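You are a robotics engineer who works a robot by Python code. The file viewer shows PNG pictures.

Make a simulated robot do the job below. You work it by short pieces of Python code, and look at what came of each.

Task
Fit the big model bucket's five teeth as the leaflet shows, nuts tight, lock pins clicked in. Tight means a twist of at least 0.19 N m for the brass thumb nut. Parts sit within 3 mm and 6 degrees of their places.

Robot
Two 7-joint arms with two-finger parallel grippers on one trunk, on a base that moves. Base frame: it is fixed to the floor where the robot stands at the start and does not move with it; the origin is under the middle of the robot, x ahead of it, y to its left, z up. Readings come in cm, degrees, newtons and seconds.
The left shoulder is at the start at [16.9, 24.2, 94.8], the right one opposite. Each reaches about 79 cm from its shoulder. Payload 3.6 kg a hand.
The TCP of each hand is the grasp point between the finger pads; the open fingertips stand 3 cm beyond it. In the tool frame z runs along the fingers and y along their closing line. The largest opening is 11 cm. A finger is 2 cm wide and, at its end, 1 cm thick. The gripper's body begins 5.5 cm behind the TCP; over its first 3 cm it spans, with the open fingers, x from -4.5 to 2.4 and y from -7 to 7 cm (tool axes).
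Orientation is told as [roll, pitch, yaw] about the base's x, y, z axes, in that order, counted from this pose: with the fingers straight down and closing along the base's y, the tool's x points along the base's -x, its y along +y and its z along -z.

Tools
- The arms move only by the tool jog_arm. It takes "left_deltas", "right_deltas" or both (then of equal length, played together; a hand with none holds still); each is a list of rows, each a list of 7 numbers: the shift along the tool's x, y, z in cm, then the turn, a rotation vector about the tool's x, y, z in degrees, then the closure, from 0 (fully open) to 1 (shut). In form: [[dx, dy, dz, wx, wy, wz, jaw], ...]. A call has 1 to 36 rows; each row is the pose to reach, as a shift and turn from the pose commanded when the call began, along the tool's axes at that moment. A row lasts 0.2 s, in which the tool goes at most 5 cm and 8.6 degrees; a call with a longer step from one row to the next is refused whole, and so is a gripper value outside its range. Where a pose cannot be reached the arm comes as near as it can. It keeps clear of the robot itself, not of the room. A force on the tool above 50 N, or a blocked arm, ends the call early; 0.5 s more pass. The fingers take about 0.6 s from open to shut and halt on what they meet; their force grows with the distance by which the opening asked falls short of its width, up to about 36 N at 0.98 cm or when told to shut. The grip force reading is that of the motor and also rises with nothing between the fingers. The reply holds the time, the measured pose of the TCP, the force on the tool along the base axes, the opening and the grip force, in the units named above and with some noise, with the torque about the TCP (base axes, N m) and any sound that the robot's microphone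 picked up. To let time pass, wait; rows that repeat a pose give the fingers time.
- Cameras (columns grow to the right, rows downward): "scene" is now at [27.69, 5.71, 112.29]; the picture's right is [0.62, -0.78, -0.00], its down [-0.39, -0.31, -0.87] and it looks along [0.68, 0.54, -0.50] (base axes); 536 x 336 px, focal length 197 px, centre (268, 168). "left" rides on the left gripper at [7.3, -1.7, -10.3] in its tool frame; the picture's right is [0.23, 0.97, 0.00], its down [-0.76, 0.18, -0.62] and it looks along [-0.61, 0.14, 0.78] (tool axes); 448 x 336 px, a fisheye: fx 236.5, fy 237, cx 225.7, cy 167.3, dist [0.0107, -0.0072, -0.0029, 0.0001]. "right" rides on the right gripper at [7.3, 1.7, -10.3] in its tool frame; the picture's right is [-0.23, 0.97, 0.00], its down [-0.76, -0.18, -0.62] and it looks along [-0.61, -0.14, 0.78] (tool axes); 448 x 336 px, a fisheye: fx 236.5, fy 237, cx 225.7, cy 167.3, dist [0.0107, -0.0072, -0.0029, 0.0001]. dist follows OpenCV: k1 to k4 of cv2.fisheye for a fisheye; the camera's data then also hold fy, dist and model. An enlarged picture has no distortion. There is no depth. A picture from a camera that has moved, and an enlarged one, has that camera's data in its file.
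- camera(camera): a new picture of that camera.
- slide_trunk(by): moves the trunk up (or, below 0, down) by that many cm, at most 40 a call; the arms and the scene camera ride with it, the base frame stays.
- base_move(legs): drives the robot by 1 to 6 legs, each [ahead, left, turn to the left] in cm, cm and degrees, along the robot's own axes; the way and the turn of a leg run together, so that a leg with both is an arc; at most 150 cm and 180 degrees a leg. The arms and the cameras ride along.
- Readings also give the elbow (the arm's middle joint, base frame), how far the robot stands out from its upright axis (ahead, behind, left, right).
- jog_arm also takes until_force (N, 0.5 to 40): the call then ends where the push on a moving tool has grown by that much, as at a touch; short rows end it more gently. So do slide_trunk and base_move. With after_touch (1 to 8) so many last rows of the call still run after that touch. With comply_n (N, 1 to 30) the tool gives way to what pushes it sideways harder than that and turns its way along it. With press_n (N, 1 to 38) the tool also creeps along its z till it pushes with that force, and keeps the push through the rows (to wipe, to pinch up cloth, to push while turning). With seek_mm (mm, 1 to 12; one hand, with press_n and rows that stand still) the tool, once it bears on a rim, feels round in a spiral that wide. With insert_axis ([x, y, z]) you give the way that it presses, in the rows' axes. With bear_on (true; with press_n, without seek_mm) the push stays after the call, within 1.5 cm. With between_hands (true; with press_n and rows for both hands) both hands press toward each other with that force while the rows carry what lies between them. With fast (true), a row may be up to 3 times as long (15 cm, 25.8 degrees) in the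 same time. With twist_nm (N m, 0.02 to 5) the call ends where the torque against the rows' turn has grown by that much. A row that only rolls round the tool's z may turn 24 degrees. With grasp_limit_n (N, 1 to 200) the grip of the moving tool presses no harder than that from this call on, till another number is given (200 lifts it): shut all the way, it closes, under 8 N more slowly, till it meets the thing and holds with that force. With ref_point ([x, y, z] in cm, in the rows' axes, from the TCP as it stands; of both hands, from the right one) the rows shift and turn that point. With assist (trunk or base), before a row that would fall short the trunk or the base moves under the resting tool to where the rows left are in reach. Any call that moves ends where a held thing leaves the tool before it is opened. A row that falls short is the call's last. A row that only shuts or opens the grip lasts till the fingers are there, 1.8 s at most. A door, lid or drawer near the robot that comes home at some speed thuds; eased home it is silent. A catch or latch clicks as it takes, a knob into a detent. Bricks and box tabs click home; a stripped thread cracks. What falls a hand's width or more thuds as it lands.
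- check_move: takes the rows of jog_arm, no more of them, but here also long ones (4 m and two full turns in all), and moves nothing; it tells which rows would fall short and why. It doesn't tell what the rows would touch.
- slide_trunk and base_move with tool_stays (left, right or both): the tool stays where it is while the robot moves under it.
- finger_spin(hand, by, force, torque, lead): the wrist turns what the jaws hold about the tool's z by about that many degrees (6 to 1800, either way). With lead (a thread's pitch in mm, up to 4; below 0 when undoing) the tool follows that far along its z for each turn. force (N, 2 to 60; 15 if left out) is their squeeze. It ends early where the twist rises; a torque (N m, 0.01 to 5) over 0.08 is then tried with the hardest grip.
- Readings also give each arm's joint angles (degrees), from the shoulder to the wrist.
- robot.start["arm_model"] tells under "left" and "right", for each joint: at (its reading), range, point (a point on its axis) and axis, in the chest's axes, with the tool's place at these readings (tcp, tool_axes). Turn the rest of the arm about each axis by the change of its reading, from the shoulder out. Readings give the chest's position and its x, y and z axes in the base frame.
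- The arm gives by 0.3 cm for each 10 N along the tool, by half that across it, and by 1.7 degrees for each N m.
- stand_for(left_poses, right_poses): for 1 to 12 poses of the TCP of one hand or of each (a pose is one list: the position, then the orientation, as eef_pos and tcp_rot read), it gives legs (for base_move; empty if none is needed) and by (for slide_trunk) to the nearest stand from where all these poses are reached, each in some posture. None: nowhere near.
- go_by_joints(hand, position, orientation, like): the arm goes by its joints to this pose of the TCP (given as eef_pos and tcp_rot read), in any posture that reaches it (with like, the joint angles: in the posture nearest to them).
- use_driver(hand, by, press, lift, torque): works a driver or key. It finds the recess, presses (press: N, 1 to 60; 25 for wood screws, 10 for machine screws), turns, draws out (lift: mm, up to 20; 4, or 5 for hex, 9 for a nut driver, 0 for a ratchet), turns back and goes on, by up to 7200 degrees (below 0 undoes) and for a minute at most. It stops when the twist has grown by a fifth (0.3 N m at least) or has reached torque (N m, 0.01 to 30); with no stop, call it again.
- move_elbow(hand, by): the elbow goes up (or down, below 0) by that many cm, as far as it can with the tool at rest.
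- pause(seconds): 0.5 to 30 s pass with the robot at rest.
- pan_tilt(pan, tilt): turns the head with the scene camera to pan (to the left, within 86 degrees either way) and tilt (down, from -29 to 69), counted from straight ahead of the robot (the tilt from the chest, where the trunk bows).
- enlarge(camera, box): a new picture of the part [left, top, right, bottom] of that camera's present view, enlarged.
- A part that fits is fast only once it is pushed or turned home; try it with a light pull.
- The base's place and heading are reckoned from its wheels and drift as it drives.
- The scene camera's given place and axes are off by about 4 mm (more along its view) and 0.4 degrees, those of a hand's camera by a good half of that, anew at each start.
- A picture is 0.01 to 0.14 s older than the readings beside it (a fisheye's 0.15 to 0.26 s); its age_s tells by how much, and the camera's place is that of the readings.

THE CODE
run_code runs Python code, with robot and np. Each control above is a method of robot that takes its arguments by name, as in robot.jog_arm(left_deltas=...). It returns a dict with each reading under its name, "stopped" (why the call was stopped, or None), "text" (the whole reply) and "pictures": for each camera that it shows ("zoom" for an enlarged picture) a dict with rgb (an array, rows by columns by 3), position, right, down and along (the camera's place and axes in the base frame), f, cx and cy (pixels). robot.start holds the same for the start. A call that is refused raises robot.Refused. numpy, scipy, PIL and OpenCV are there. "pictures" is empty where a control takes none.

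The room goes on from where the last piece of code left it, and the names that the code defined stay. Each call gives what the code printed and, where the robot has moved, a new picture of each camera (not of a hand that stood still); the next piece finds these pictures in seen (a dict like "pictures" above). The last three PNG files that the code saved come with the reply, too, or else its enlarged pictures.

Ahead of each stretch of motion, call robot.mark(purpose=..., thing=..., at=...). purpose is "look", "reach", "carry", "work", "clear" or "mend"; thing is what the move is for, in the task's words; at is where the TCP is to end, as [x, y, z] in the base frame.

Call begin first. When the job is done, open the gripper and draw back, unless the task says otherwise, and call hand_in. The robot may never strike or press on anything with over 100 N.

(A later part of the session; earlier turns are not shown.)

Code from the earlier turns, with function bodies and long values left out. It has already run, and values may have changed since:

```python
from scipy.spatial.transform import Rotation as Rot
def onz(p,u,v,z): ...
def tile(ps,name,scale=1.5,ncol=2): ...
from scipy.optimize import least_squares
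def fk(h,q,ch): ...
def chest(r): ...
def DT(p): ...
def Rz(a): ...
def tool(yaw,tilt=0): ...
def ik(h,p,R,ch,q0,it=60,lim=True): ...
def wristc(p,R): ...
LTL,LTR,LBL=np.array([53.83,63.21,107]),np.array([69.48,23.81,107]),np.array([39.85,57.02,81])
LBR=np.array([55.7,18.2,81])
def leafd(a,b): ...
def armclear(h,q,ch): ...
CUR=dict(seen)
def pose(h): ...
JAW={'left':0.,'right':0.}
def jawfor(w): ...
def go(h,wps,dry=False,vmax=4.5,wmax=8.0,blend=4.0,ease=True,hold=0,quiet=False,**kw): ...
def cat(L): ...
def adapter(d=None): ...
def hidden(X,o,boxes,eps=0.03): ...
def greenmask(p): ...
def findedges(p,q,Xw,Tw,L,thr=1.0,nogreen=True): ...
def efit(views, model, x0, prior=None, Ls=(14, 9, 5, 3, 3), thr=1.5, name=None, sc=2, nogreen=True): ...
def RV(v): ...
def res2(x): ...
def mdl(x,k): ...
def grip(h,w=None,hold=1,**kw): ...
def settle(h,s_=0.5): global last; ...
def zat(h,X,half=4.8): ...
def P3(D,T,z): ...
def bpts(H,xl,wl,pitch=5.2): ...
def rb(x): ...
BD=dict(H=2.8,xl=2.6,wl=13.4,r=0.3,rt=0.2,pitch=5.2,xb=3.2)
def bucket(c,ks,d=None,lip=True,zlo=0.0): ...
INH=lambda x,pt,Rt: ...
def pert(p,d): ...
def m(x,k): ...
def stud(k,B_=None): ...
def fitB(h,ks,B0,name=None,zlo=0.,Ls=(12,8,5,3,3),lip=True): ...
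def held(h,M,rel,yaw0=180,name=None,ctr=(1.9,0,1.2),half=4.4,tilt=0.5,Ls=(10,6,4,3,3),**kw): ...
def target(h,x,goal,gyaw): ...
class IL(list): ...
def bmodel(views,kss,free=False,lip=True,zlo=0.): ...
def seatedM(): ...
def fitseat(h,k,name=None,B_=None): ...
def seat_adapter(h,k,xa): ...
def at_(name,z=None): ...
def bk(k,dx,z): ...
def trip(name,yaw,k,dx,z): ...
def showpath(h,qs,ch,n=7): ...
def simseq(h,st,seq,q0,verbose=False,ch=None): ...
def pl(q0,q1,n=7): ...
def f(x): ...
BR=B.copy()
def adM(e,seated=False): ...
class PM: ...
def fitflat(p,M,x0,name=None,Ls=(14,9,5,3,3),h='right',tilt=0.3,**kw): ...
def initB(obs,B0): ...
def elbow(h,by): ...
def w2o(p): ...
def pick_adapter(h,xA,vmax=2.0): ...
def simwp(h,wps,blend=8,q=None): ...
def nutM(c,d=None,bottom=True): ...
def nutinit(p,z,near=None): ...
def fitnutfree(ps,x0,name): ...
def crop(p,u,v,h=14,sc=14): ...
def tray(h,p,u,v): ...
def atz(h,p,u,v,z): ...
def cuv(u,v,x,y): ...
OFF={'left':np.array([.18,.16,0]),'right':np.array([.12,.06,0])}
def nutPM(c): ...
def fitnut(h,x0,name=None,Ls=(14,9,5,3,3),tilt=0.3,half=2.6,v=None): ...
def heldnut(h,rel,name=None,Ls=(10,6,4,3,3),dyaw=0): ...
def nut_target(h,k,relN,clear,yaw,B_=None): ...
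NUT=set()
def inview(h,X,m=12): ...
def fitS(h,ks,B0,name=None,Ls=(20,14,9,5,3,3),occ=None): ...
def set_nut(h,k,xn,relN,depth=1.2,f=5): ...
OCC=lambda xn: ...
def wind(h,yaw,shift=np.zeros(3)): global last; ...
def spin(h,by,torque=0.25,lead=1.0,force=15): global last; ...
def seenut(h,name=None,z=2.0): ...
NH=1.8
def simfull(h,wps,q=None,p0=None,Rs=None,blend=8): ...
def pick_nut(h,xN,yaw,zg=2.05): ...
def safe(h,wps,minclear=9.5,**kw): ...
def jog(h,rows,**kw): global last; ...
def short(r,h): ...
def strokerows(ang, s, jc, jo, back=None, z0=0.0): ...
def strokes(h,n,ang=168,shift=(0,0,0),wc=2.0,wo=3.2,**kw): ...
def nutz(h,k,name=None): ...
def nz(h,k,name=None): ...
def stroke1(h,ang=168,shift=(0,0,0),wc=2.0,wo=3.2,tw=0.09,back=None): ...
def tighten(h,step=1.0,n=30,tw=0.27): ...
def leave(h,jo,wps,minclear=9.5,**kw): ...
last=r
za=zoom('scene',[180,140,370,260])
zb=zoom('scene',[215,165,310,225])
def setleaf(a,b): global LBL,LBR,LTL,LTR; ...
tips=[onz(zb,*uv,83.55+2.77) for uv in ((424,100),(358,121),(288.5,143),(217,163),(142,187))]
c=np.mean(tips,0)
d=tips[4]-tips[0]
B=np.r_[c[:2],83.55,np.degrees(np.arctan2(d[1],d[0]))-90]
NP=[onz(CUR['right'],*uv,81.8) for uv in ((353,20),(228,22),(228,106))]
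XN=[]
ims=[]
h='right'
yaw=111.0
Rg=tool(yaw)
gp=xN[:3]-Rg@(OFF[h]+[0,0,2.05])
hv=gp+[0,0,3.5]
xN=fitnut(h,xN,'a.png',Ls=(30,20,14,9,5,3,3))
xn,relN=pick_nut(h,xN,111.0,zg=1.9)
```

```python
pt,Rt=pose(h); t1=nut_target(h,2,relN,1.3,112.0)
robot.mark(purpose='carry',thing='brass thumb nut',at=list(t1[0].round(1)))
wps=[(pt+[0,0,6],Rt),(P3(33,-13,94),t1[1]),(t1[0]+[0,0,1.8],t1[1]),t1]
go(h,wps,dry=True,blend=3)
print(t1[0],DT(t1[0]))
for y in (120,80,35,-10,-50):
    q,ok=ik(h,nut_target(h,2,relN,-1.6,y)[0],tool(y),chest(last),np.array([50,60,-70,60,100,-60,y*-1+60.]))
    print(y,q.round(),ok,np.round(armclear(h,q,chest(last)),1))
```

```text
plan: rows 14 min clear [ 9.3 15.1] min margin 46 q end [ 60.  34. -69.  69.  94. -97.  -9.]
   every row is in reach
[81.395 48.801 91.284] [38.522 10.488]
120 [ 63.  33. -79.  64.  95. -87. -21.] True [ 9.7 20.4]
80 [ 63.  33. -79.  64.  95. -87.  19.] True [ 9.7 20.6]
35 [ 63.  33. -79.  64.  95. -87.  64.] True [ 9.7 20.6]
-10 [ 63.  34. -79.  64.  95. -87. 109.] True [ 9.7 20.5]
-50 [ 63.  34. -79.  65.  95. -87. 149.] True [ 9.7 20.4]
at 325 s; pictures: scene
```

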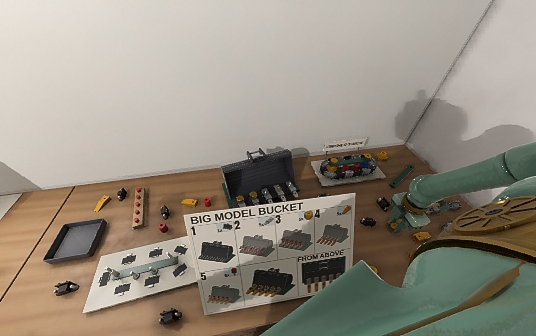

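```python
ch=chest(last); pt2=nut_target(h,2,relN,-1.6,35)[0]
for j3 in (-100,-90,-80,-70,-60,-50,-40,-30):
    best=None
    def f(x):
        q=np.r_[x[:2],j3,x[2:]]; p,R,_,_=fk(h,q,ch); return np.r_[p-pt2,20*Rot.from_matrix(R@tool(35).T).as_rotvec()]
    o=least_squares(f,[63,33,64,95,-87,64]); q=np.r_[o.x[:2],j3,o.x[2:]]; p,R,pts,_=fk(h,q,ch)
    print(q.round(),round(o.cost,3),'elbow',pts[3].round(1),[round(float(v),1) for v in (leafd(pts[1],pts[3]),leafd(pts[3],pts[4]),leafd(pts[4],wristc(p,R)))])
```

```text
[  73.   34. -100.   64.  105.  -75.   62.] 0.0 elbow [ 72.5  24.5 120.4] [14.0, 13.3, 13.9]
[ 68.  34. -90.  64. 100. -81.  63.] 0.0 elbow [ 72.   23.8 118.7] [12.2, 11.6, 12.5]
[ 63.  34. -80.  64.  95. -86.  64.] 0.0 elbow [ 71.3  23.4 116.9] [10.3, 9.8, 11.2]
[ 58.  32. -70.  64.  91. -92.  64.] 0.0 elbow [ 70.4  23.1 115.2] [8.4, 8.0, 9.8]
[ 54.  31. -60.  64.  86. -97.  64.] 0.0 elbow [ 69.4  23.1 113.5] [6.7, 6.2, 8.4]
[  49.   28.  -50.   64.   82. -103.   63.] 0.0 elbow [ 68.1  23.4 111.8] [5.1, 4.3, 7.1]
[  45.   24.  -40.   64.   76. -108.   62.] 0.0 elbow [ 66.7  24.  110.2] [4.1, 2.6, 5.9]
[  42.   20.  -30.   64.   70. -113.   60.] 0.0 elbow [ 65.1  24.9 108.8] [4.0, 1.1, 4.9]
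at 325 s; pictures: none, as the robot has not moved
```

```python
print(last['chest position'],last['chest axes'],last['trunk travel left (down, up)'])
def fam(h,p_,R_,ch,j3,x0):
    def f(x):
        q=np.r_[x[:2],j3,x[2:]]; p,R,_,_=fk(h,q,ch); return np.r_[p-p_,20*Rot.from_matrix(R@R_.T).as_rotvec()]
    o=least_squares(f,x0); q=np.r_[o.x[:2],j3,o.x[2:]]; p,R,pts,_=fk(h,q,ch)
    return q,o.cost,pts[3],np.round(armclear(h,q,ch),1)
for dz in (0,3,6):
    ch2=(ch[0]+[0,0,dz],ch[1])
    for k in (2,1,0):
        print(dz,k,[ (j3,fam(h,nut_target(h,k,relN,-1.6,35)[0],tool(35),ch2,j3,[63,33,64,95,-87,64])[3][0]) for j3 in (-100,-85,-70)],fam(h,nut_target(h,k,relN,-1.6,35)[0],tool(35),ch2,-85,[63,33,64,95,-87,64])[0].round())
```

```text
[25.73, 34.27, 130.55] [[0.7318, 0.6786, -0.0627], [-0.6799, 0.7333, 0.0], [0.046, 0.0426, 0.998]] [-41.8, 34.5]
0 2 [(-100, np.float64(13.3)), (-85, np.float64(10.7)), (-70, np.float64(8.0))] [ 66.  34. -85.  64.  98. -84.  63.]
0 1 [(-100, np.float64(13.5)), (-85, np.float64(11.1)), (-70, np.float64(8.6))] [ 65.  40. -85.  64.  99. -82.  57.]
0 0 [(-100, np.float64(14.0)), (-85, np.float64(12.0)), (-70, np.float64(9.9))] [ 65.  44. -85.  62. 101. -80.  50.]
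3 2 [(-100, np.float64(13.9)), (-85, np.float64(11.6)), (-70, np.float64(9.2))] [ 63.  31. -85.  57.  96. -79.  59.]
3 1 [(-100, np.float64(14.2)), (-85, np.float64(12.0)), (-70, np.float64(9.7))] [ 63.  36. -85.  58.  97. -78.  53.]
3 0 [(-100, np.float64(14.5)), (-85, np.float64(12.6)), (-70, np.float64(10.5))] [ 62.  41. -85.  56. 100. -76.  46.]
6 2 [(-100, np.float64(14.4)), (-85, np.float64(12.4)), (-70, np.float64(10.3))] [ 61.  27. -85.  50.  94. -75.  54.]
6 1 [(-100, np.float64(14.8)), (-85, np.float64(12.8)), (-70, np.float64(10.8))] [ 60.  33. -85.  50.  96. -73.  48.]
6 0 [(-100, np.float64(15.0)), (-85, np.float64(13.2)), (-70, np.float64(11.4))] [ 60.  37. -85.  48.  99. -72.  41.]
at 325 s; pictures: none, as the robot has not moved
```

```python
r=safe(h,[(pt+[0,0,6],Rt),(P3(36,-9,93.5),t1[1])],blend=4)
q=np.array(last[h+'_joint angles']); ch=chest(last); p_,R_=pose(h)
for j3 in (-120,-110,-100,-90,-80):
    qq,c_,el,cl=fam(h,p_,R_,ch,j3,np.r_[q[:2],q[3:]])
    q2=qq.copy()
    for s_ in np.linspace(0,1,8)[1:]: q2,ok=ik(h,p_+(t1[0]-p_)*s_,R_,ch,q2)
    print(qq.round(),el.round(1),cl,'->',q2.round(),np.round(armclear(h,q2,ch),1))
```

```text
plan 10 rows, clear [15. 15.] q end [ 52.  63. -65.  83. 100. -90. -25.] every row is in reach
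t 327.3 stopped None
  right [87.32, 29.94, 93.44] [0.2, 0.0, 111.9] F [-0.1, -0.1, -0.1] M [0.01, 0.04, 0.0] open 2.22 35.5 
   q [53.6, 63.4, -67.3, 82.8, 100.8, -88.8, -25.0] elbow [71.35, 7.61, 120.99] clear [15.1 19. ]
  >> right joints allow a turn about the tool's z of: [200.0, -140.0]
   exact [87.366 29.966 93.444] [  0.181   0.004 111.814] err [ 0.151 -0.065 -0.056] [-0.071  0.167 -0.186]
[  90.   62. -120.   83.  111.  -67.  -31.] [ 73.7   9.8 128. ] [17.7 19.1] -> [  86.   33. -118.   68.  115.  -68.  -15.] [17.7 20.5]
[  83.   64. -110.   83.  109.  -72.  -29.] [ 73.3   9.  126.6] [17.3 19.1] -> [  82.   35. -110.   68.  111.  -73.  -13.] [16.6 20.5]
[  77.   64. -100.   83.  107.  -76.  -28.] [ 73.    8.5 125.3] [16.9 19.1] -> [  77.   36. -101.   68.  107.  -78.  -12.] [15.2 20.5]
[ 70.  65. -90.  83. 105. -80. -27.] [ 72.5   8.  124. ] [16.4 19.1] -> [ 72.  36. -92.  68. 103. -83. -10.] [13.6 20.5]
[ 63.  64. -80.  83. 103. -84. -26.] [ 72.1   7.7 122.6] [15.9 19.1] -> [ 67.  36. -83.  68.  99. -89. -10.] [12.  20.5]
at 327 s; pictures: scene, right
```

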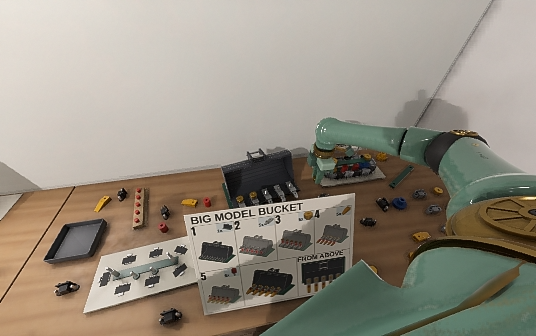

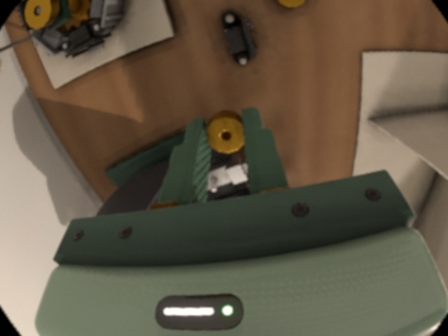

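```python
r=elbow(h,5.5)
r=safe(h,[(t1[0]+[0,0,1.5],t1[1]),t1],minclear=12,blend=3)
settle(h); xn,relN=heldnut(h,relN)
B=fitS(h,[0,1,2],B,'a.png',Ls=(40,30,20,14,9,5,3,3),occ=OCC(xn)); print(stud(2)-xn[:3])
```

```text
t 328.7 stopped None
  right [87.33, 30.11, 93.29] [0.2, 0.0, 111.9] F [0.2, 0.4, -0.4] M [0.0, 0.01, -0.04] open 2.22 36.1 
   q [82.2, 64.2, -107.9, 83.2, 108.3, -72.4, -28.7] elbow [73.23, 8.93, 126.25] clear [17.1 19. ]
   exact [87.322 30.039 93.395] [  0.155  -0.073 111.913]
  plan 6 rows, clear [16.3 19.3] q end [  81.   35. -108.   69.  110.  -74.  -13.] every row is in reach
t 330.4 stopped None
  right [81.35, 48.73, 91.47] [0.0, -0.1, 111.9] F [0.3, 0.0, -0.3] M [-0.01, 0.0, -0.01] open 2.22 36.7 
   q [80.6, 35.7, -106.9, 69.7, 109.0, -74.5, -12.1] elbow [73.31, 23.99, 123.51] clear [16.3 20.4]
  >> right joints allow a turn about the tool's z of: [200.0, -160.0]
   exact [81.349 48.776 91.579] [ -0.023  -0.219 111.858] err [-0.046 -0.025  0.295] [ 0.211  0.061 -0.142]
  fit [ 81.357  48.626  89.673 120.28    0.953   0.67   -0.014  -0.001] n 77 med 0.13 sd [0.004 0.021 0.036 0.695]
  nut in hand [0.151 0.062 1.922] dyaw 8.4
  stations [1, 2] [81.105 47.961 83.691 34.154 -0.001 -0.185] n 369 med 0.25 sd [0.007 0.008 0.019 0.098] offs [-0.02  0.04  0.13  0.05 -0.01  0.34]
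[-0.252 -0.665 -5.983]
at 331 s; pictures: scene, right, a.png
```

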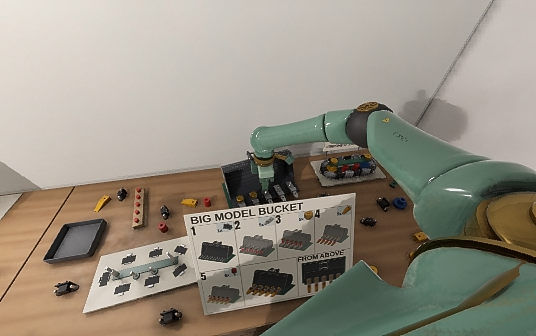

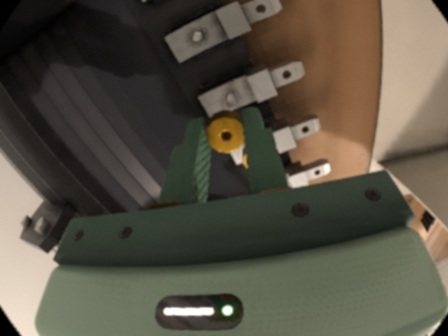

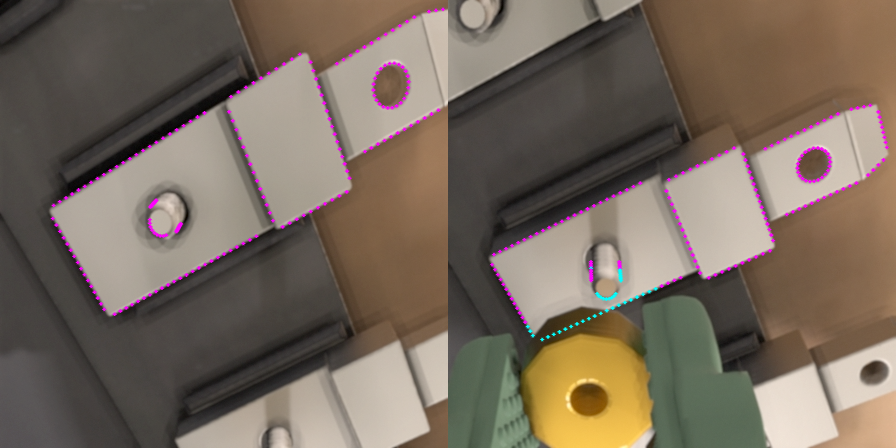

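```python
def relmove(h,d,**kw):
    pt,Rt=pose(h); return go(h,[(pt+np.array(d,float),Rt)],**kw)
def nutgap(h,k,name=None,ks=None):
    global B,xn,relN
    settle(h); xn,relN=heldnut(h,relN)
    B=fitS(h,ks or [kk for kk in (k-1,k) if kk>=0],B,name,Ls=(20,14,9,5,3,3),occ=OCC(xn)); d=stud(k)+[0,0,BD['H']+NH]-xn[:3]; print('  to stud tip',d); return d
d=stud(2)+[0,0,BD['H']+NH+0.4]-xn[:3]
r=relmove(h,d,vmax=1.0)
d=nutgap(h,2,'a.png')
```

```text
t 331.7 stopped None
  right [81.22, 47.96, 90.37] [-0.1, -0.1, 111.9] F [0.0, -0.5, 0.0] M [-0.01, 0.04, -0.02] open 2.22 35.5 
   q [79.4, 36.3, -107.1, 70.3, 107.6, -73.1, -12.3] elbow [73.54, 23.53, 122.63] clear [15.6 19.8]
  >> right joints allow a turn about the tool's z of: [200.0, -160.0]
   exact [81.171 48.111 90.521] [ -0.144  -0.21  111.924] err [ 0.064 -0.006 -0.062] [ 0.054 -0.088  0.026]
  fit [ 81.182  47.923  88.661 120.187   0.72    0.786  -0.024  -0.001] n 77 med 0.14 sd [0.004 0.022 0.037 0.685]
  nut in hand [0.179 0.071 1.868] dyaw 8.3
  stations [1, 2] [81.173 47.978 83.66  34.158  0.055 -0.161] n 345 med 0.28 sd [0.015 0.014 0.021 0.183] offs [-0.02  0.03  0.05  0.04 -0.01  0.36]
  to stud tip [-0.009  0.055 -0.431]
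at 332 s; pictures: scene, right, a.png
```

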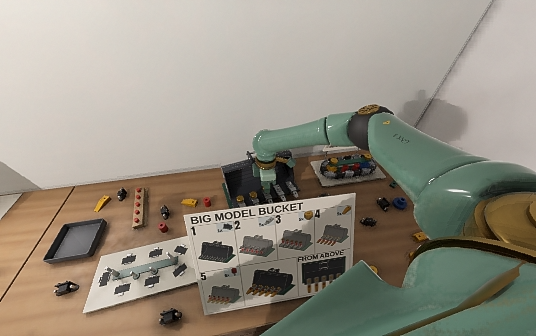

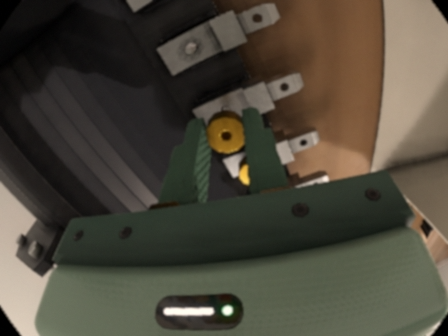

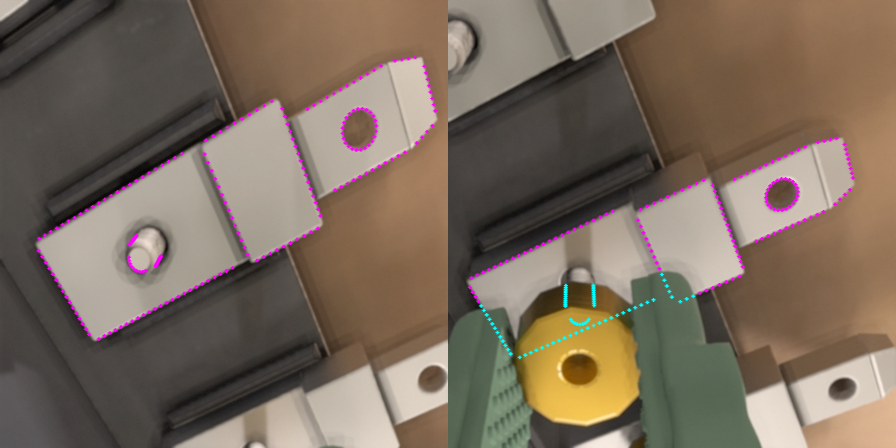

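```python
def lower(h,dxy,depth,f=4,step=0.2):
    pt,Rt=pose(h); n=int(np.ceil(depth/step)); rows=[[*(Rt.T@np.array([dxy[0],dxy[1],-depth*(i+1)/n])),0,0,0,JAW[h]] for i in range(n)]
    r=jog(h,rows,until_force=f); short(r,h); return r
z0=last[h+'_eef_pos'][2]
r=lower(h,d[:2],-d[2]+1.45)
settle(h); print('sank below tip',z0+d[2]-last[h+'_eef_pos'][2],last[h+'_mean force'])
x,rel=seenut(h,'a.png',z=1.87); print(x[2]-B[2],x[:2]-stud(2)[:2])
```

```text
t 334.7 stop stopped in row 10 (right hand): the force on the tool changed by as much as was asked; the commanded pose now lies on the row's line, as far along as the tool got [81.16, 47.99, 88.86] [-0.1, 0.0, 112.0] F [-0.5, -3.2, 2.3] M [-0.08, -0.01, 0.04] open 2.22 36.0 clear [14.6 19.8]
  >> stopped in row 10 (right hand): the force on the tool changed by as much as was asked; the commanded pose now lies on the row's line, as far along as the tool got
sank below tip 1.0893781382642658 [-0.76, -2.35, 1.58]
  fit [81.172 47.832 87.166  0.268  0.117  0.2   -0.031 -0.   ] n 80 med 0.22 sd [0.004 0.018 0.031 0.752]
  nut rel [0.182 0.072 1.87 ] phase 0.3
3.5058161303958286 [-0.001 -0.146]
at 335 s; pictures: scene, right, a.png
```

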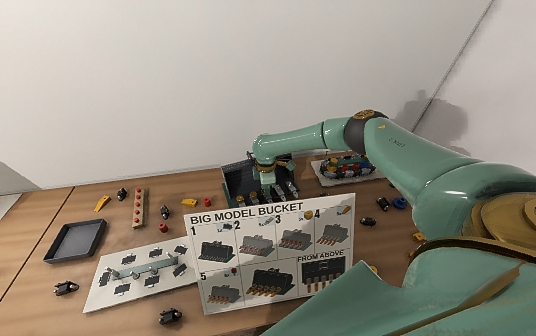

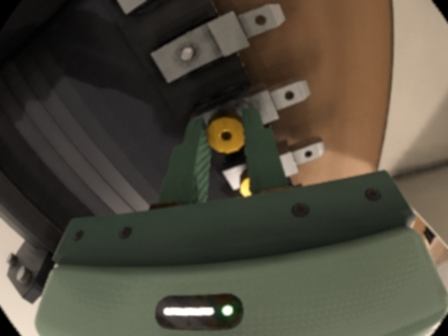

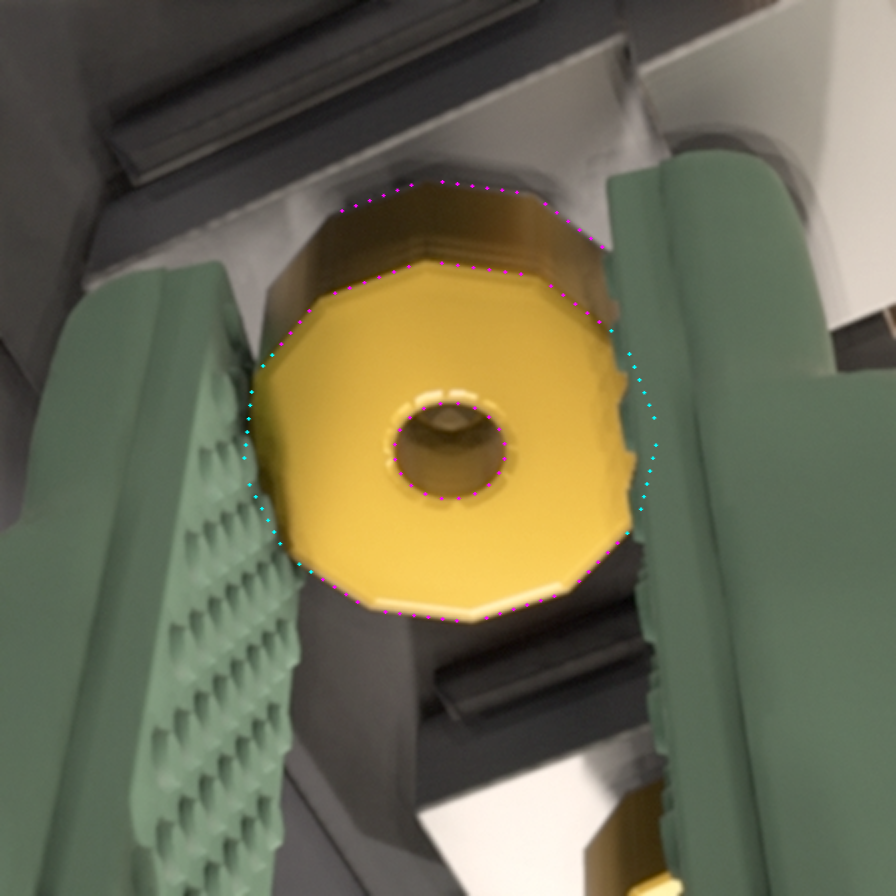

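```python
def first(h,ang=160,press=0.05):
    pt,Rt=pose(h); F=np.array(last[h+'_mean force']); s=Rt.T@np.r_[F[:2]*0.015,0]; jc=jawfor(1.95)
    r=jog(h,[[s[0],s[1],press+0.006*(i+1),0,0,ang/7*(i+1),jc] for i in range(7)],twist_nm=0.1); JAW[h]=jc; short(r,h); return r
robot.mark(purpose='work',thing='brass thumb nut',at=[float(x) for x in last[h+'_eef_pos']])
r=first(h); assert r['stopped'] is None
x,rel=nz(h,2)
r=strokes(h,2,shift=(0,0,0.12)); assert r['stopped'] is None
x,rel=nz(h,2,'a.png')
```

```text
t 337.9 stop None [81.06, 48.16, 89.05] [-0.1, 0.1, -48.3] F [0.1, 1.6, -1.4] M [0.0, -0.02, 0.04] open 2.27 12.7 clear [16.7 19.7]
  fit [80.959 48.461 87.224 -9.783 -0.182 -0.114 -0.019 -0.004] n 70 med 0.22 sd [0.009 0.016 0.031 0.763]
  nut rel [0.23  0.084 1.798] phase 20.2
  nut top (eef) 87.25 above lip 3.59
  t 346.4 stop None [80.98, 48.14, 88.89] [-0.2, 0.1, -48.2] F [-0.2, -1.0, 0.7] M [-0.04, 0.0, 0.02] open 2.31 10.6 clear [16.8 19.9]
  fit [80.828 48.375 87.093  4.184 -0.137 -0.12  -0.015 -0.005] n 71 med 0.14 sd [0.009 0.015 0.03  0.713]
  nut rel [0.3   0.083 1.939] phase 4.2
  nut top (eef) 86.95 above lip 3.29
at 346 s; pictures: scene, right, a.png
```

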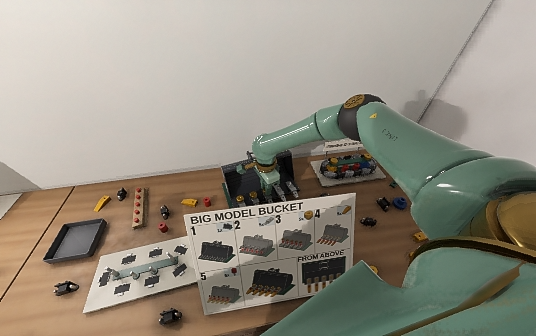

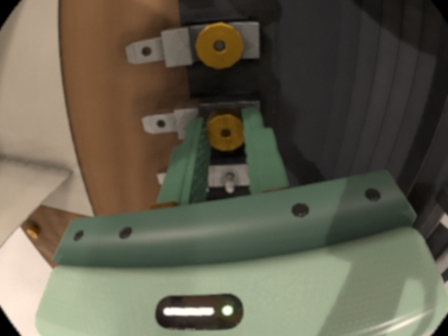

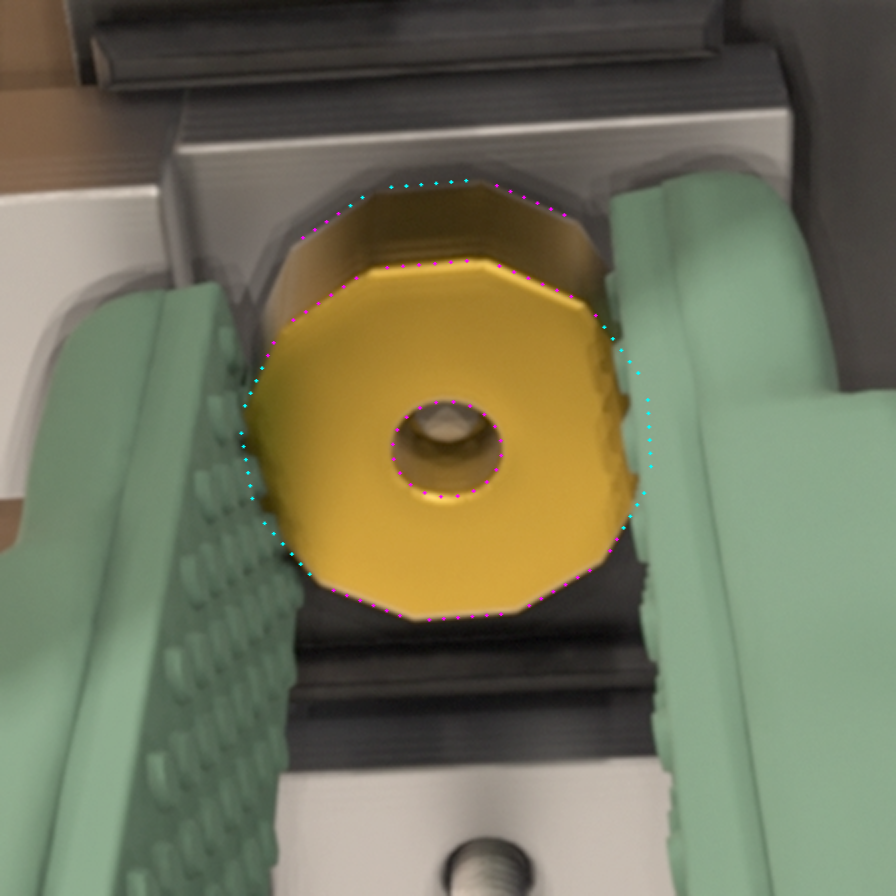

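```python
def rundown(h,k,pairs=2,sh=0.04):
    for i in range(pairs):
        r=strokes(h,2,shift=(0,0,sh)); assert r['stopped'] is None
        assert armclear(h,r[h+'_joint angles'],chest(r))[0]>11
    x,rel=nz(h,k)
    for i in range(5):
        r=stroke1(h,shift=(0,0,max(0,min(0.1,2.0-rel[2])) if i==0 else 0))
        if r['stopped']: break
        assert armclear(h,r[h+'_joint angles'],chest(r))[0]>11
    return nz(h,k,'a.png')
x,rel=rundown(h,2)
```

```text
t 354.7 stop None [81.15, 48.01, 88.96] [0.1, 0.1, -48.1] F [2.3, -0.6, 2.4] M [0.01, -0.03, 0.04] open 2.26 11.3 clear [16.7 19.9]
  t 363.3 stop None [81.12, 48.14, 88.8] [0.0, 0.1, -48.3] F [-0.3, -1.1, -0.2] M [-0.01, -0.01, 0.0] open 2.27 11.0 clear [16.6 19.9]
  fit [80.954 48.407 86.85   3.973 -0.155 -0.131 -0.01  -0.004] n 73 med 0.20 sd [0.008 0.015 0.029 0.726]
  nut rel [0.313 0.079 1.962] phase 4.0
  nut top (eef) 86.84 above lip 3.18
  t 368.0 stop None [81.18, 48.11, 88.76] [0.1, 0.3, -48.1] F [-0.5, -0.9, 1.1] M [-0.02, 0.03, 0.0] open 2.36 14.0 clear [16.6 19.9]
  t 372.6 stop None [81.11, 48.08, 88.84] [-0.1, 0.0, -47.9] F [1.5, -2.0, 1.2] M [-0.02, -0.06, -0.02] open 2.42 15.8 clear [16.6 20. ]
  t 376.0 stop stopped in row 3 (right hand): the torque grew by the amount asked; the commanded pose is now the measured one [81.15, 48.06, 88.65] [0.1, -0.1, 101.9] F [-0.3, -0.8, 0.1] M [0.01, 0.04, -0.05] open 2.27 9.9 clear [14.  19.9]
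  >> stopped in row 3 (right hand): the torque grew by the amount asked; the commanded pose is now the measured one
  fit [81.105 47.856 86.633 18.283  0.05   0.07  -0.005 -0.003] n 79 med 0.10 sd [0.003 0.017 0.03  0.699]
  nut rel [0.273 0.074 2.026] phase 18.3
  nut top (eef) 86.62 above lip 2.96
at 376 s; pictures: scene, right, a.png
```

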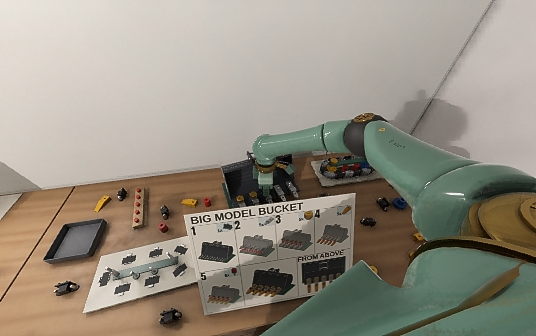

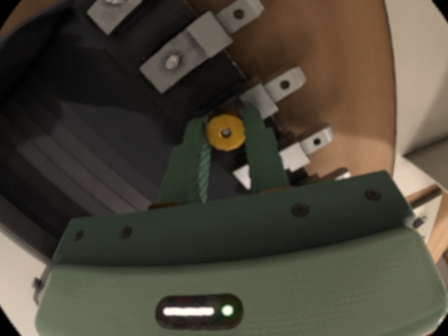

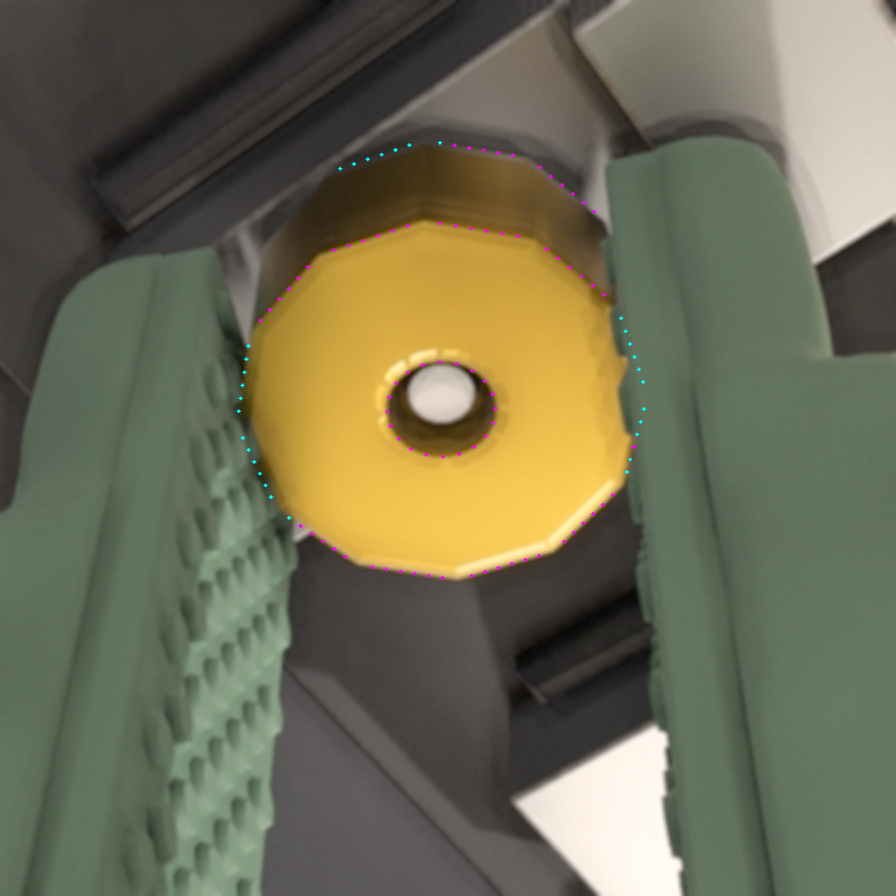

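```python
r=tighten(h)
```

```text
M0 [0.07, 0.05, -0.01]
  t 380.1 stop stopped in row 8 (right hand): the torque grew by the amount asked; the commanded pose is now the measured one [81.16, 48.04, 88.65] [0.4, -0.1, 95.4] F [-1.1, -0.2, 1.4] M [0.05, 0.15, -0.02] open 2.24 34.5 clear [14. 20.]
  >> stopped in row 8 (right hand): the torque grew by the amount asked; the commanded pose is now the measured one
  turned 6.3999999999999915
at 380 s; pictures: scene, right
```

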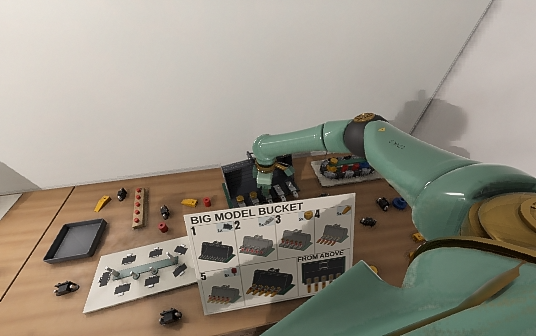

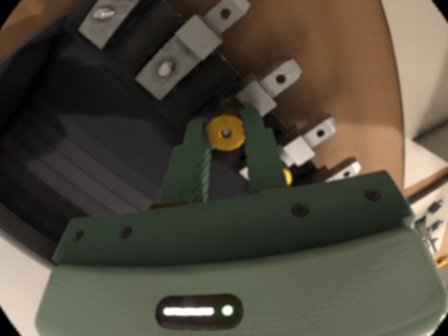

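```python
NUT.add(2); pt,Rt=pose(h)
xN=XN[1].copy(); xN[:3]=[69.1,-3.45,82.0]; Rg=tool(112); gp=xN[:3]-Rg@(OFF[h]+[0,0,1.9]); hv=gp+[0,0,3.5]
robot.mark(purpose='reach',thing='brass thumb nut',at=list(gp.round(1)))
j4=jawfor(4.25)
r=leave(h,jawfor(3.4),[(pt+[0,0,5],Rt,j4),(P3(34,-13,94),Rg,j4),(hv+[0,0,3],Rg,j4),(hv,Rg,j4)],blend=3.5,minclear=11)
settle(h); xN=fitnut(h,xN,'a.png',Ls=(40,30,20,14,9,5,3,3))
```

```text
plan 17 rows, clear [14.2 13.4] q end [  68.  110. -129.  106.   86.  -32.  -61.] every row is in reach
t 384.1 stopped None
  right [69.09, -3.58, 87.28] [-0.1, -0.1, 111.9] F [0.1, -0.7, 0.4] M [0.0, 0.02, 0.01] open 4.28 0.1 
   q [65.9, 109.2, -127.9, 105.2, 86.4, -29.9, -61.9] elbow [58.1, -9.68, 132.21] clear [25.7 24.1]
  >> right joints allow a turn about the tool's z of: [230.0, -110.0]
   exact [69.178 -3.56  87.374] [ -0.122  -0.081 111.834] err [ 0.067 -0.244 -0.026] [ 0.12  -0.084 -0.166]
  fit [69.1   -3.529 81.916  5.488 -0.065  0.079  0.004  0.002] n 110 med 0.10 sd [0.003 0.011 0.024 0.508]
at 385 s; pictures: scene, right, a.png
```

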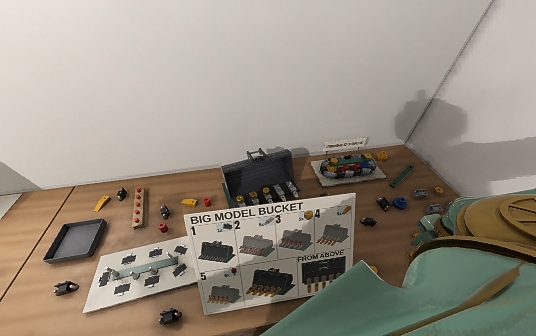

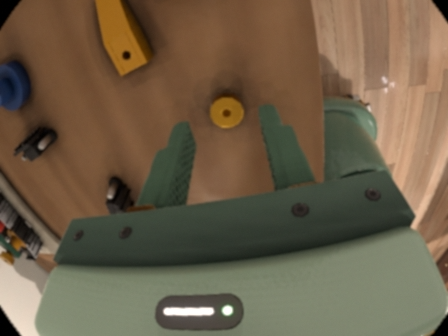

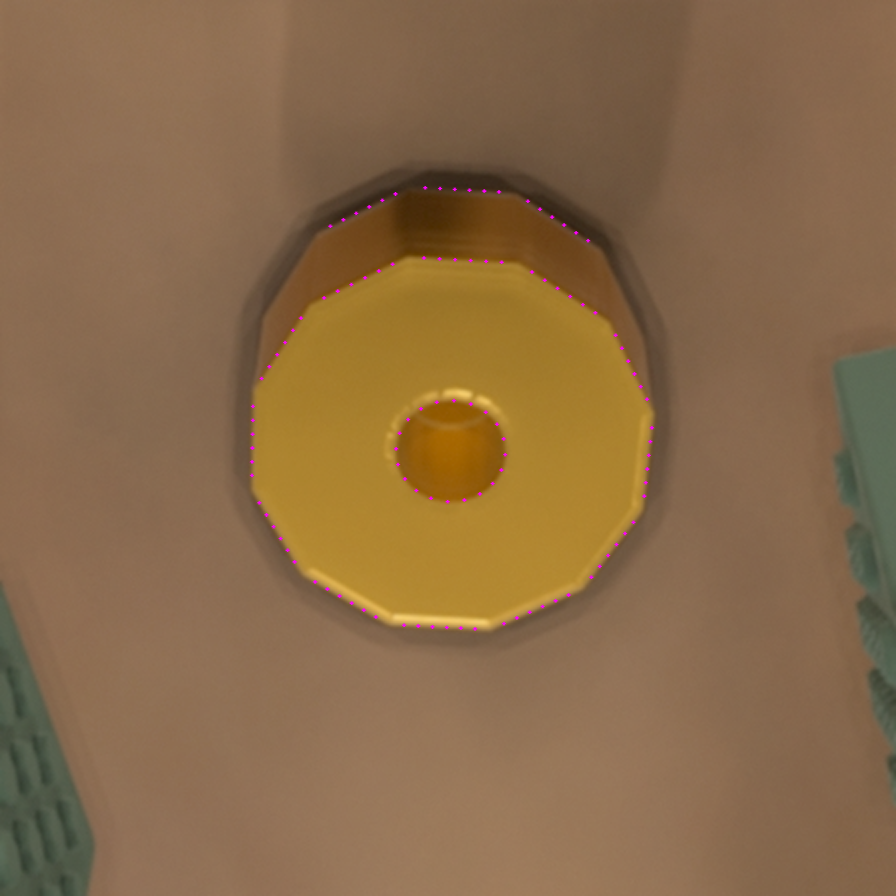

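```python
T1b=zat(h,[77.3,-8.5,81],5)
OFF['right']=np.array([0.24,0.07,0])
xn,relN=pick_nut(h,xN,117.0,zg=1.88)
pt,Rt=pose(h); t1=nut_target(h,1,relN,0.9,115.0)
robot.mark(purpose='carry',thing='brass thumb nut',at=list(t1[0].round(1)))
wps=[(pt+[0,0,6],Rt),(P3(33,-13,94),t1[1]),(t1[0]+[0,0,2.2],t1[1]),t1]
go(h,wps,dry=True,blend=3.5)
```

```text
t 385.8 stopped None
  right [69.0, -3.21, 83.66] [-0.1, -0.2, 117.5] F [1.6, 0.4, -0.3] M [-0.02, 0.01, 0.01] open 4.28 0.0 
   q [60.0, 99.1, -131.1, 99.3, 80.9, -18.6, -61.6] elbow [62.23, -7.17, 130.27] clear [24.9 23.8]
  >> right joints allow a turn about the tool's z of: [230.0, -110.0]
   exact [69.09  -3.074 83.639] [ -0.004  -0.07  117.356] err [ 0.037  0.209 -0.157] [0.064 0.029 0.356]
  fit [69.185 -3.383 81.815  5.856 -0.059  0.159  0.008 -0.   ] n 110 med 0.15 sd [0.003 0.011 0.02  0.534]
  before grip [0.321 0.058 1.824]
t 386.6 stopped None
  right [69.02, -3.14, 83.79] [0.1, -0.2, 117.3] F [0.1, 0.1, -0.8] M [0.02, 0.01, 0.01] open 2.22 36.5 
   q [60.0, 99.2, -131.0, 99.5, 80.7, -18.8, -61.4] elbow [62.05, -7.45, 130.72] clear [24.9 23.7]
  >> right joints allow a turn about the tool's z of: [230.0, -110.0]
   exact [68.903 -3.128 83.822] [ -0.007  -0.168 117.35 ]
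  fit [69.032 -3.528 82.073  4.794 -0.08   0.097  0.003  0.   ] n 85 med 0.12 sd [0.005 0.016 0.028 0.622]
  nut rel [0.419 0.07  1.747] phase 4.8
  plan: rows 15 min clear [13.7 12.8] min margin 20 q end [ 74.  42. -96.  70. 105. -79. -20.]
   every row is in reach
at 387 s; pictures: scene, right, b.png, c.png
```

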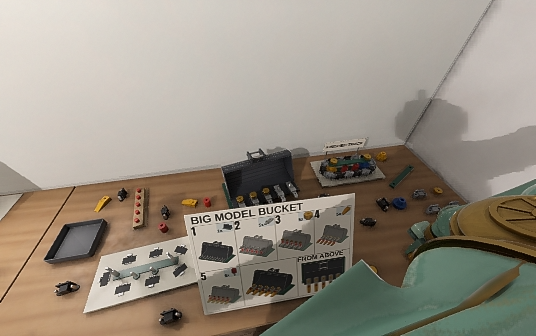

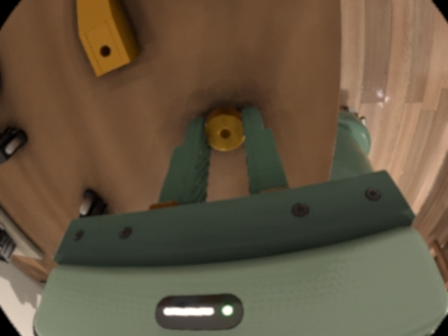

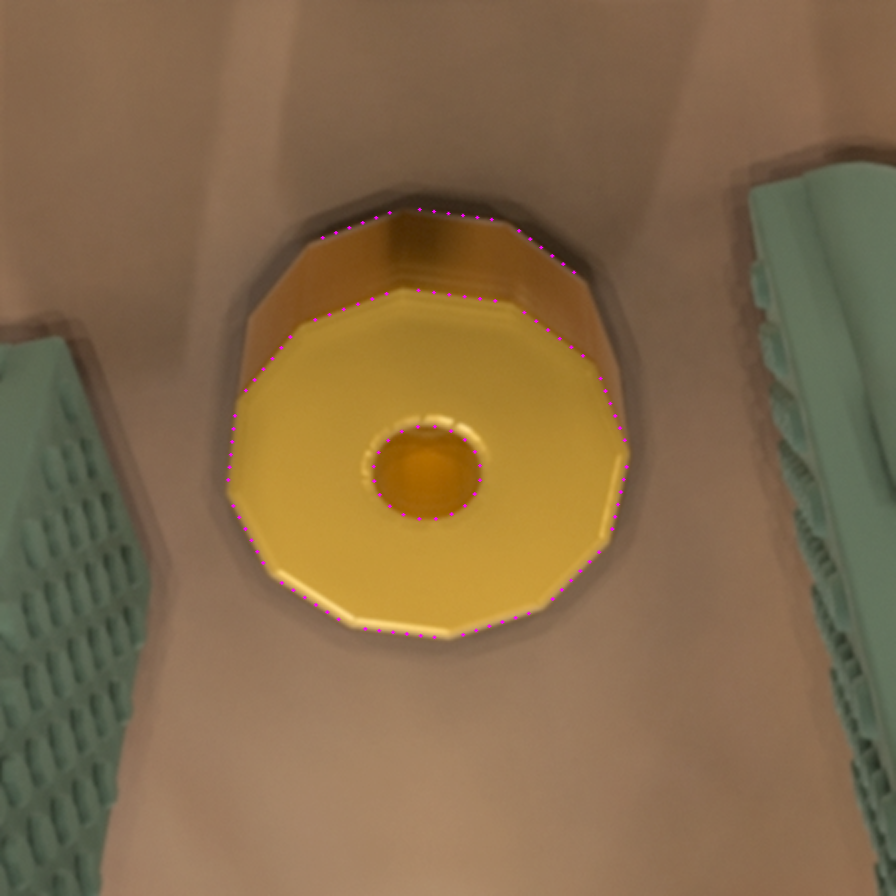

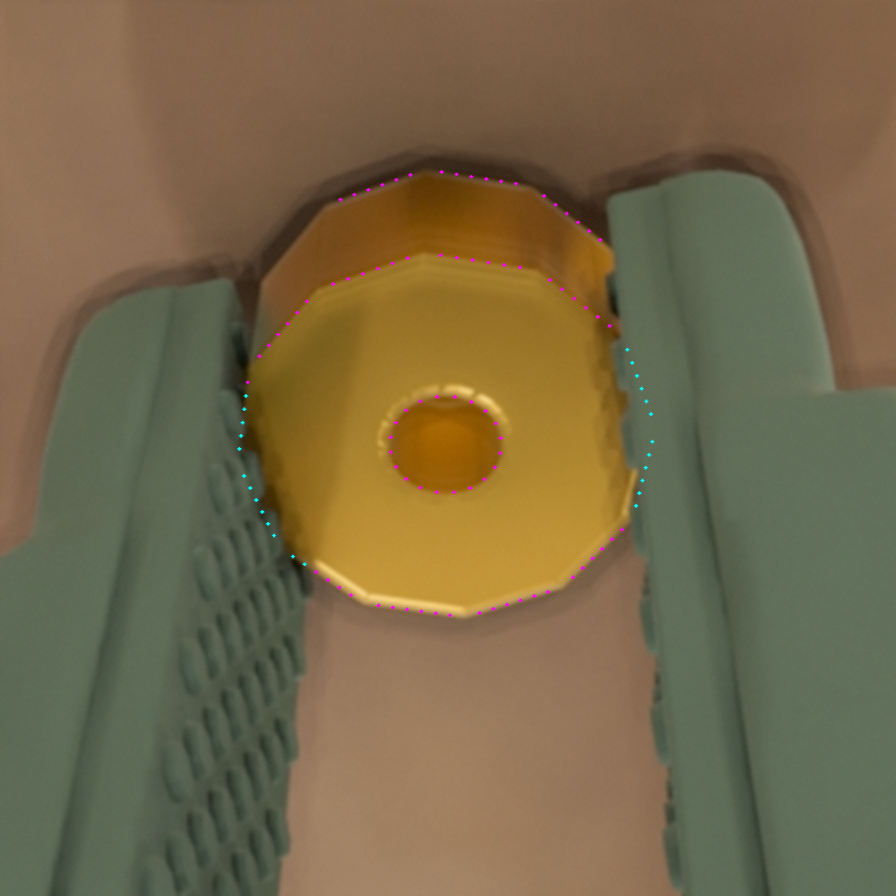

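```python
r=safe(h,wps,blend=3.5,minclear=11)
d=nutgap(h,1,'a.png',ks=[0,1])
```

```text
plan 15 rows, clear [13.7 12.8] q end [ 74.  42. -96.  70. 105. -79. -20.] every row is in reach
t 390.6 stopped None
  right [84.3, 44.1, 90.33] [0.1, 0.1, 115.0] F [-0.3, -0.2, -1.0] M [0.01, 0.03, -0.01] open 2.22 36.1 
   q [71.1, 42.4, -92.1, 69.3, 103.1, -80.8, -20.0] elbow [73.39, 19.69, 120.52] clear [13.3 21.4]
  >> right joints allow a turn about the tool's z of: [200.0, -150.0]
   exact [84.328 44.122 90.475] [  0.185   0.076 114.872] err [ 0.326  0.07  -0.402] [-0.147  0.136 -0.128]
  fit [ 84.434  43.714  88.727 122.392   0.101   0.558  -0.013  -0.001] n 79 med 0.09 sd [0.005 0.019 0.035 0.662]
  nut in hand [0.412 0.069 1.759] dyaw 7.5
  stations [0, 1] [81.129 48.016 83.648 34.182 -0.053 -0.053] n 351 med 0.27 sd [0.028 0.021 0.027 0.183] offs [ 0.01 -0.05 -0.07 -0.02  0.01 -0.07]
  to stud tip [-0.361 -0.032 -0.508]
at 391 s; pictures: scene, right, a.png
```

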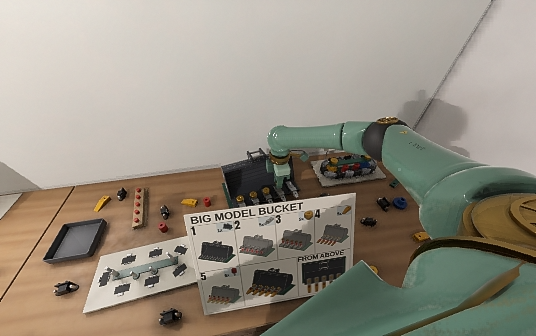

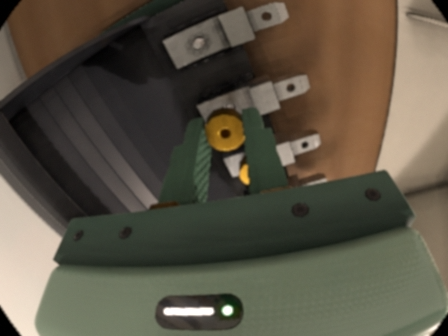

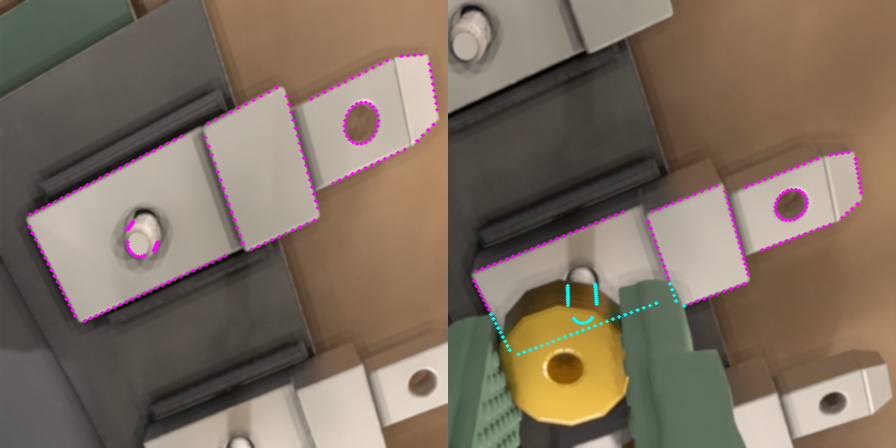

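```python
def lower(h,dxy,depth,f=4,step=0.2):
    pt,Rt=pose(h); n=int(np.ceil(depth/step)); rows=[[*(Rt.T@np.array([dxy[0],dxy[1],-depth*(i+1)/n])),0,0,0,JAW[h]] for i in range(n)]
    if np.hypot(dxy[0],dxy[1])>0.15: rows=[[*(Rt.T@np.array([dxy[0],dxy[1],-0.05])),0,0,0,JAW[h]]]+rows
    r=jog(h,rows,until_force=f); short(r,h); return r
z0=last[h+'_eef_pos'][2]
r=lower(h,d[:2],-d[2]+1.45)
settle(h); print('sank below tip',z0+d[2]-last[h+'_eef_pos'][2],last[h+'_mean force'])
x,rel=seenut(h,'a.png',z=1.8); print(x[2]-B[2],x[:2]-stud(1)[:2])
```

```text
t 392.9 stop stopped in row 6 (right hand): the force on the tool changed by as much as was asked; the commanded pose now lies on the row's line, as far along as the tool got [83.85, 44.05, 89.99] [0.0, 0.1, 115.0] F [-0.9, 0.2, 2.1] M [-0.02, -0.01, 0.02] open 2.22 36.3 clear [13.1 21. ]
  >> stopped in row 6 (right hand): the force on the tool changed by as much as was asked; the commanded pose now lies on the row's line, as far along as the tool got
sank below tip -0.1484921518860176 [-0.19, -0.28, 1.21]
  fit [83.854 43.604 88.261 32.524 -0.003  0.205 -0.014  0.001] n 79 med 0.13 sd [0.005 0.016 0.03  0.658]
  nut rel [0.416 0.069 1.751] phase 2.5
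4.6122514789959155 [-0.219 -0.078]
at 393 s; pictures: scene, right, a.png
```

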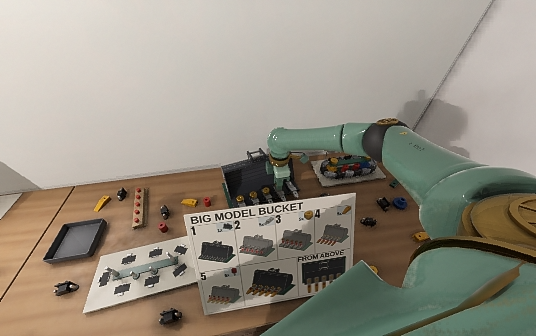

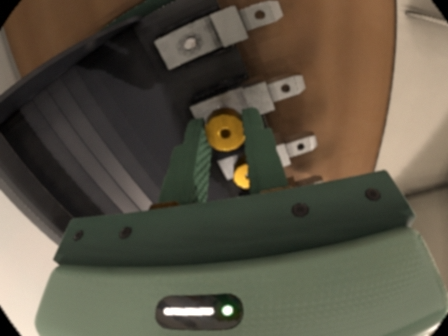

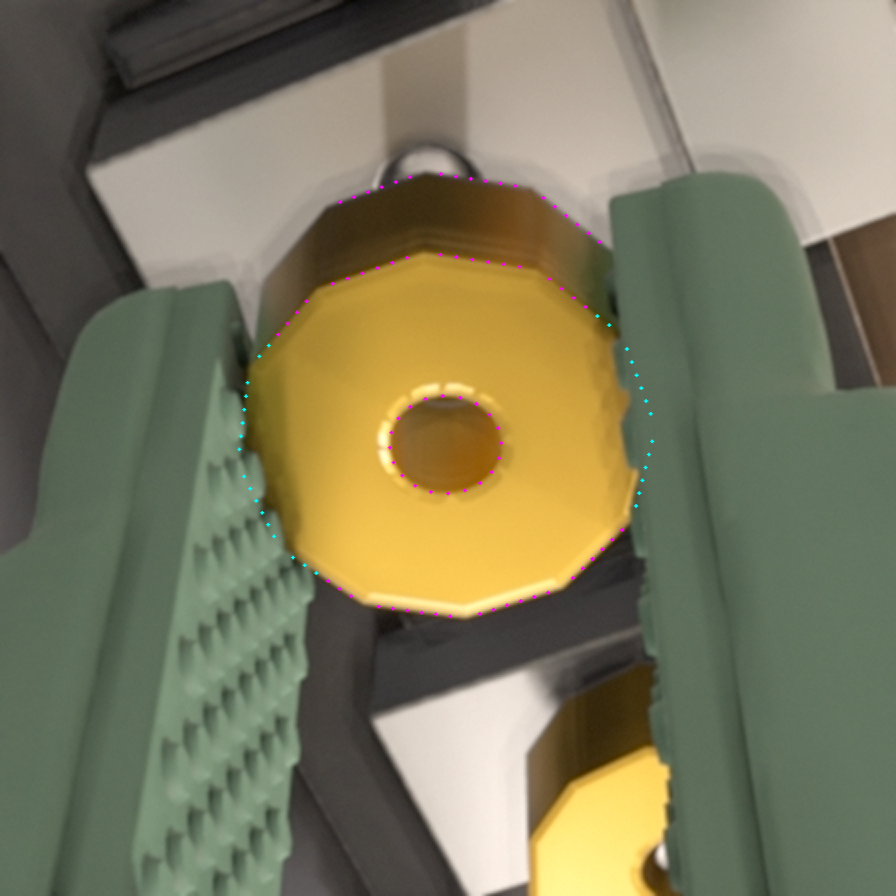

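```python
d=nutgap(h,1,'a.png',ks=[0,1])
```

```text
fit [ 83.851  43.61   88.254 122.41    0.058   0.454  -0.011   0.001] n 79 med 0.10 sd [0.005 0.02  0.035 0.665]
  nut in hand [0.411 0.068 1.759] dyaw 7.4
  stations [0, 1] [81.018 47.926 83.568 34.324 -0.132 -0.106] n 346 med 0.22 sd [0.028 0.021 0.027 0.183] offs [ 0.   -0.05 -0.02 -0.01  0.01 -0.11]
  to stud tip [ 0.122 -0.011 -0.116]
at 394 s; pictures: scene, a.png
```

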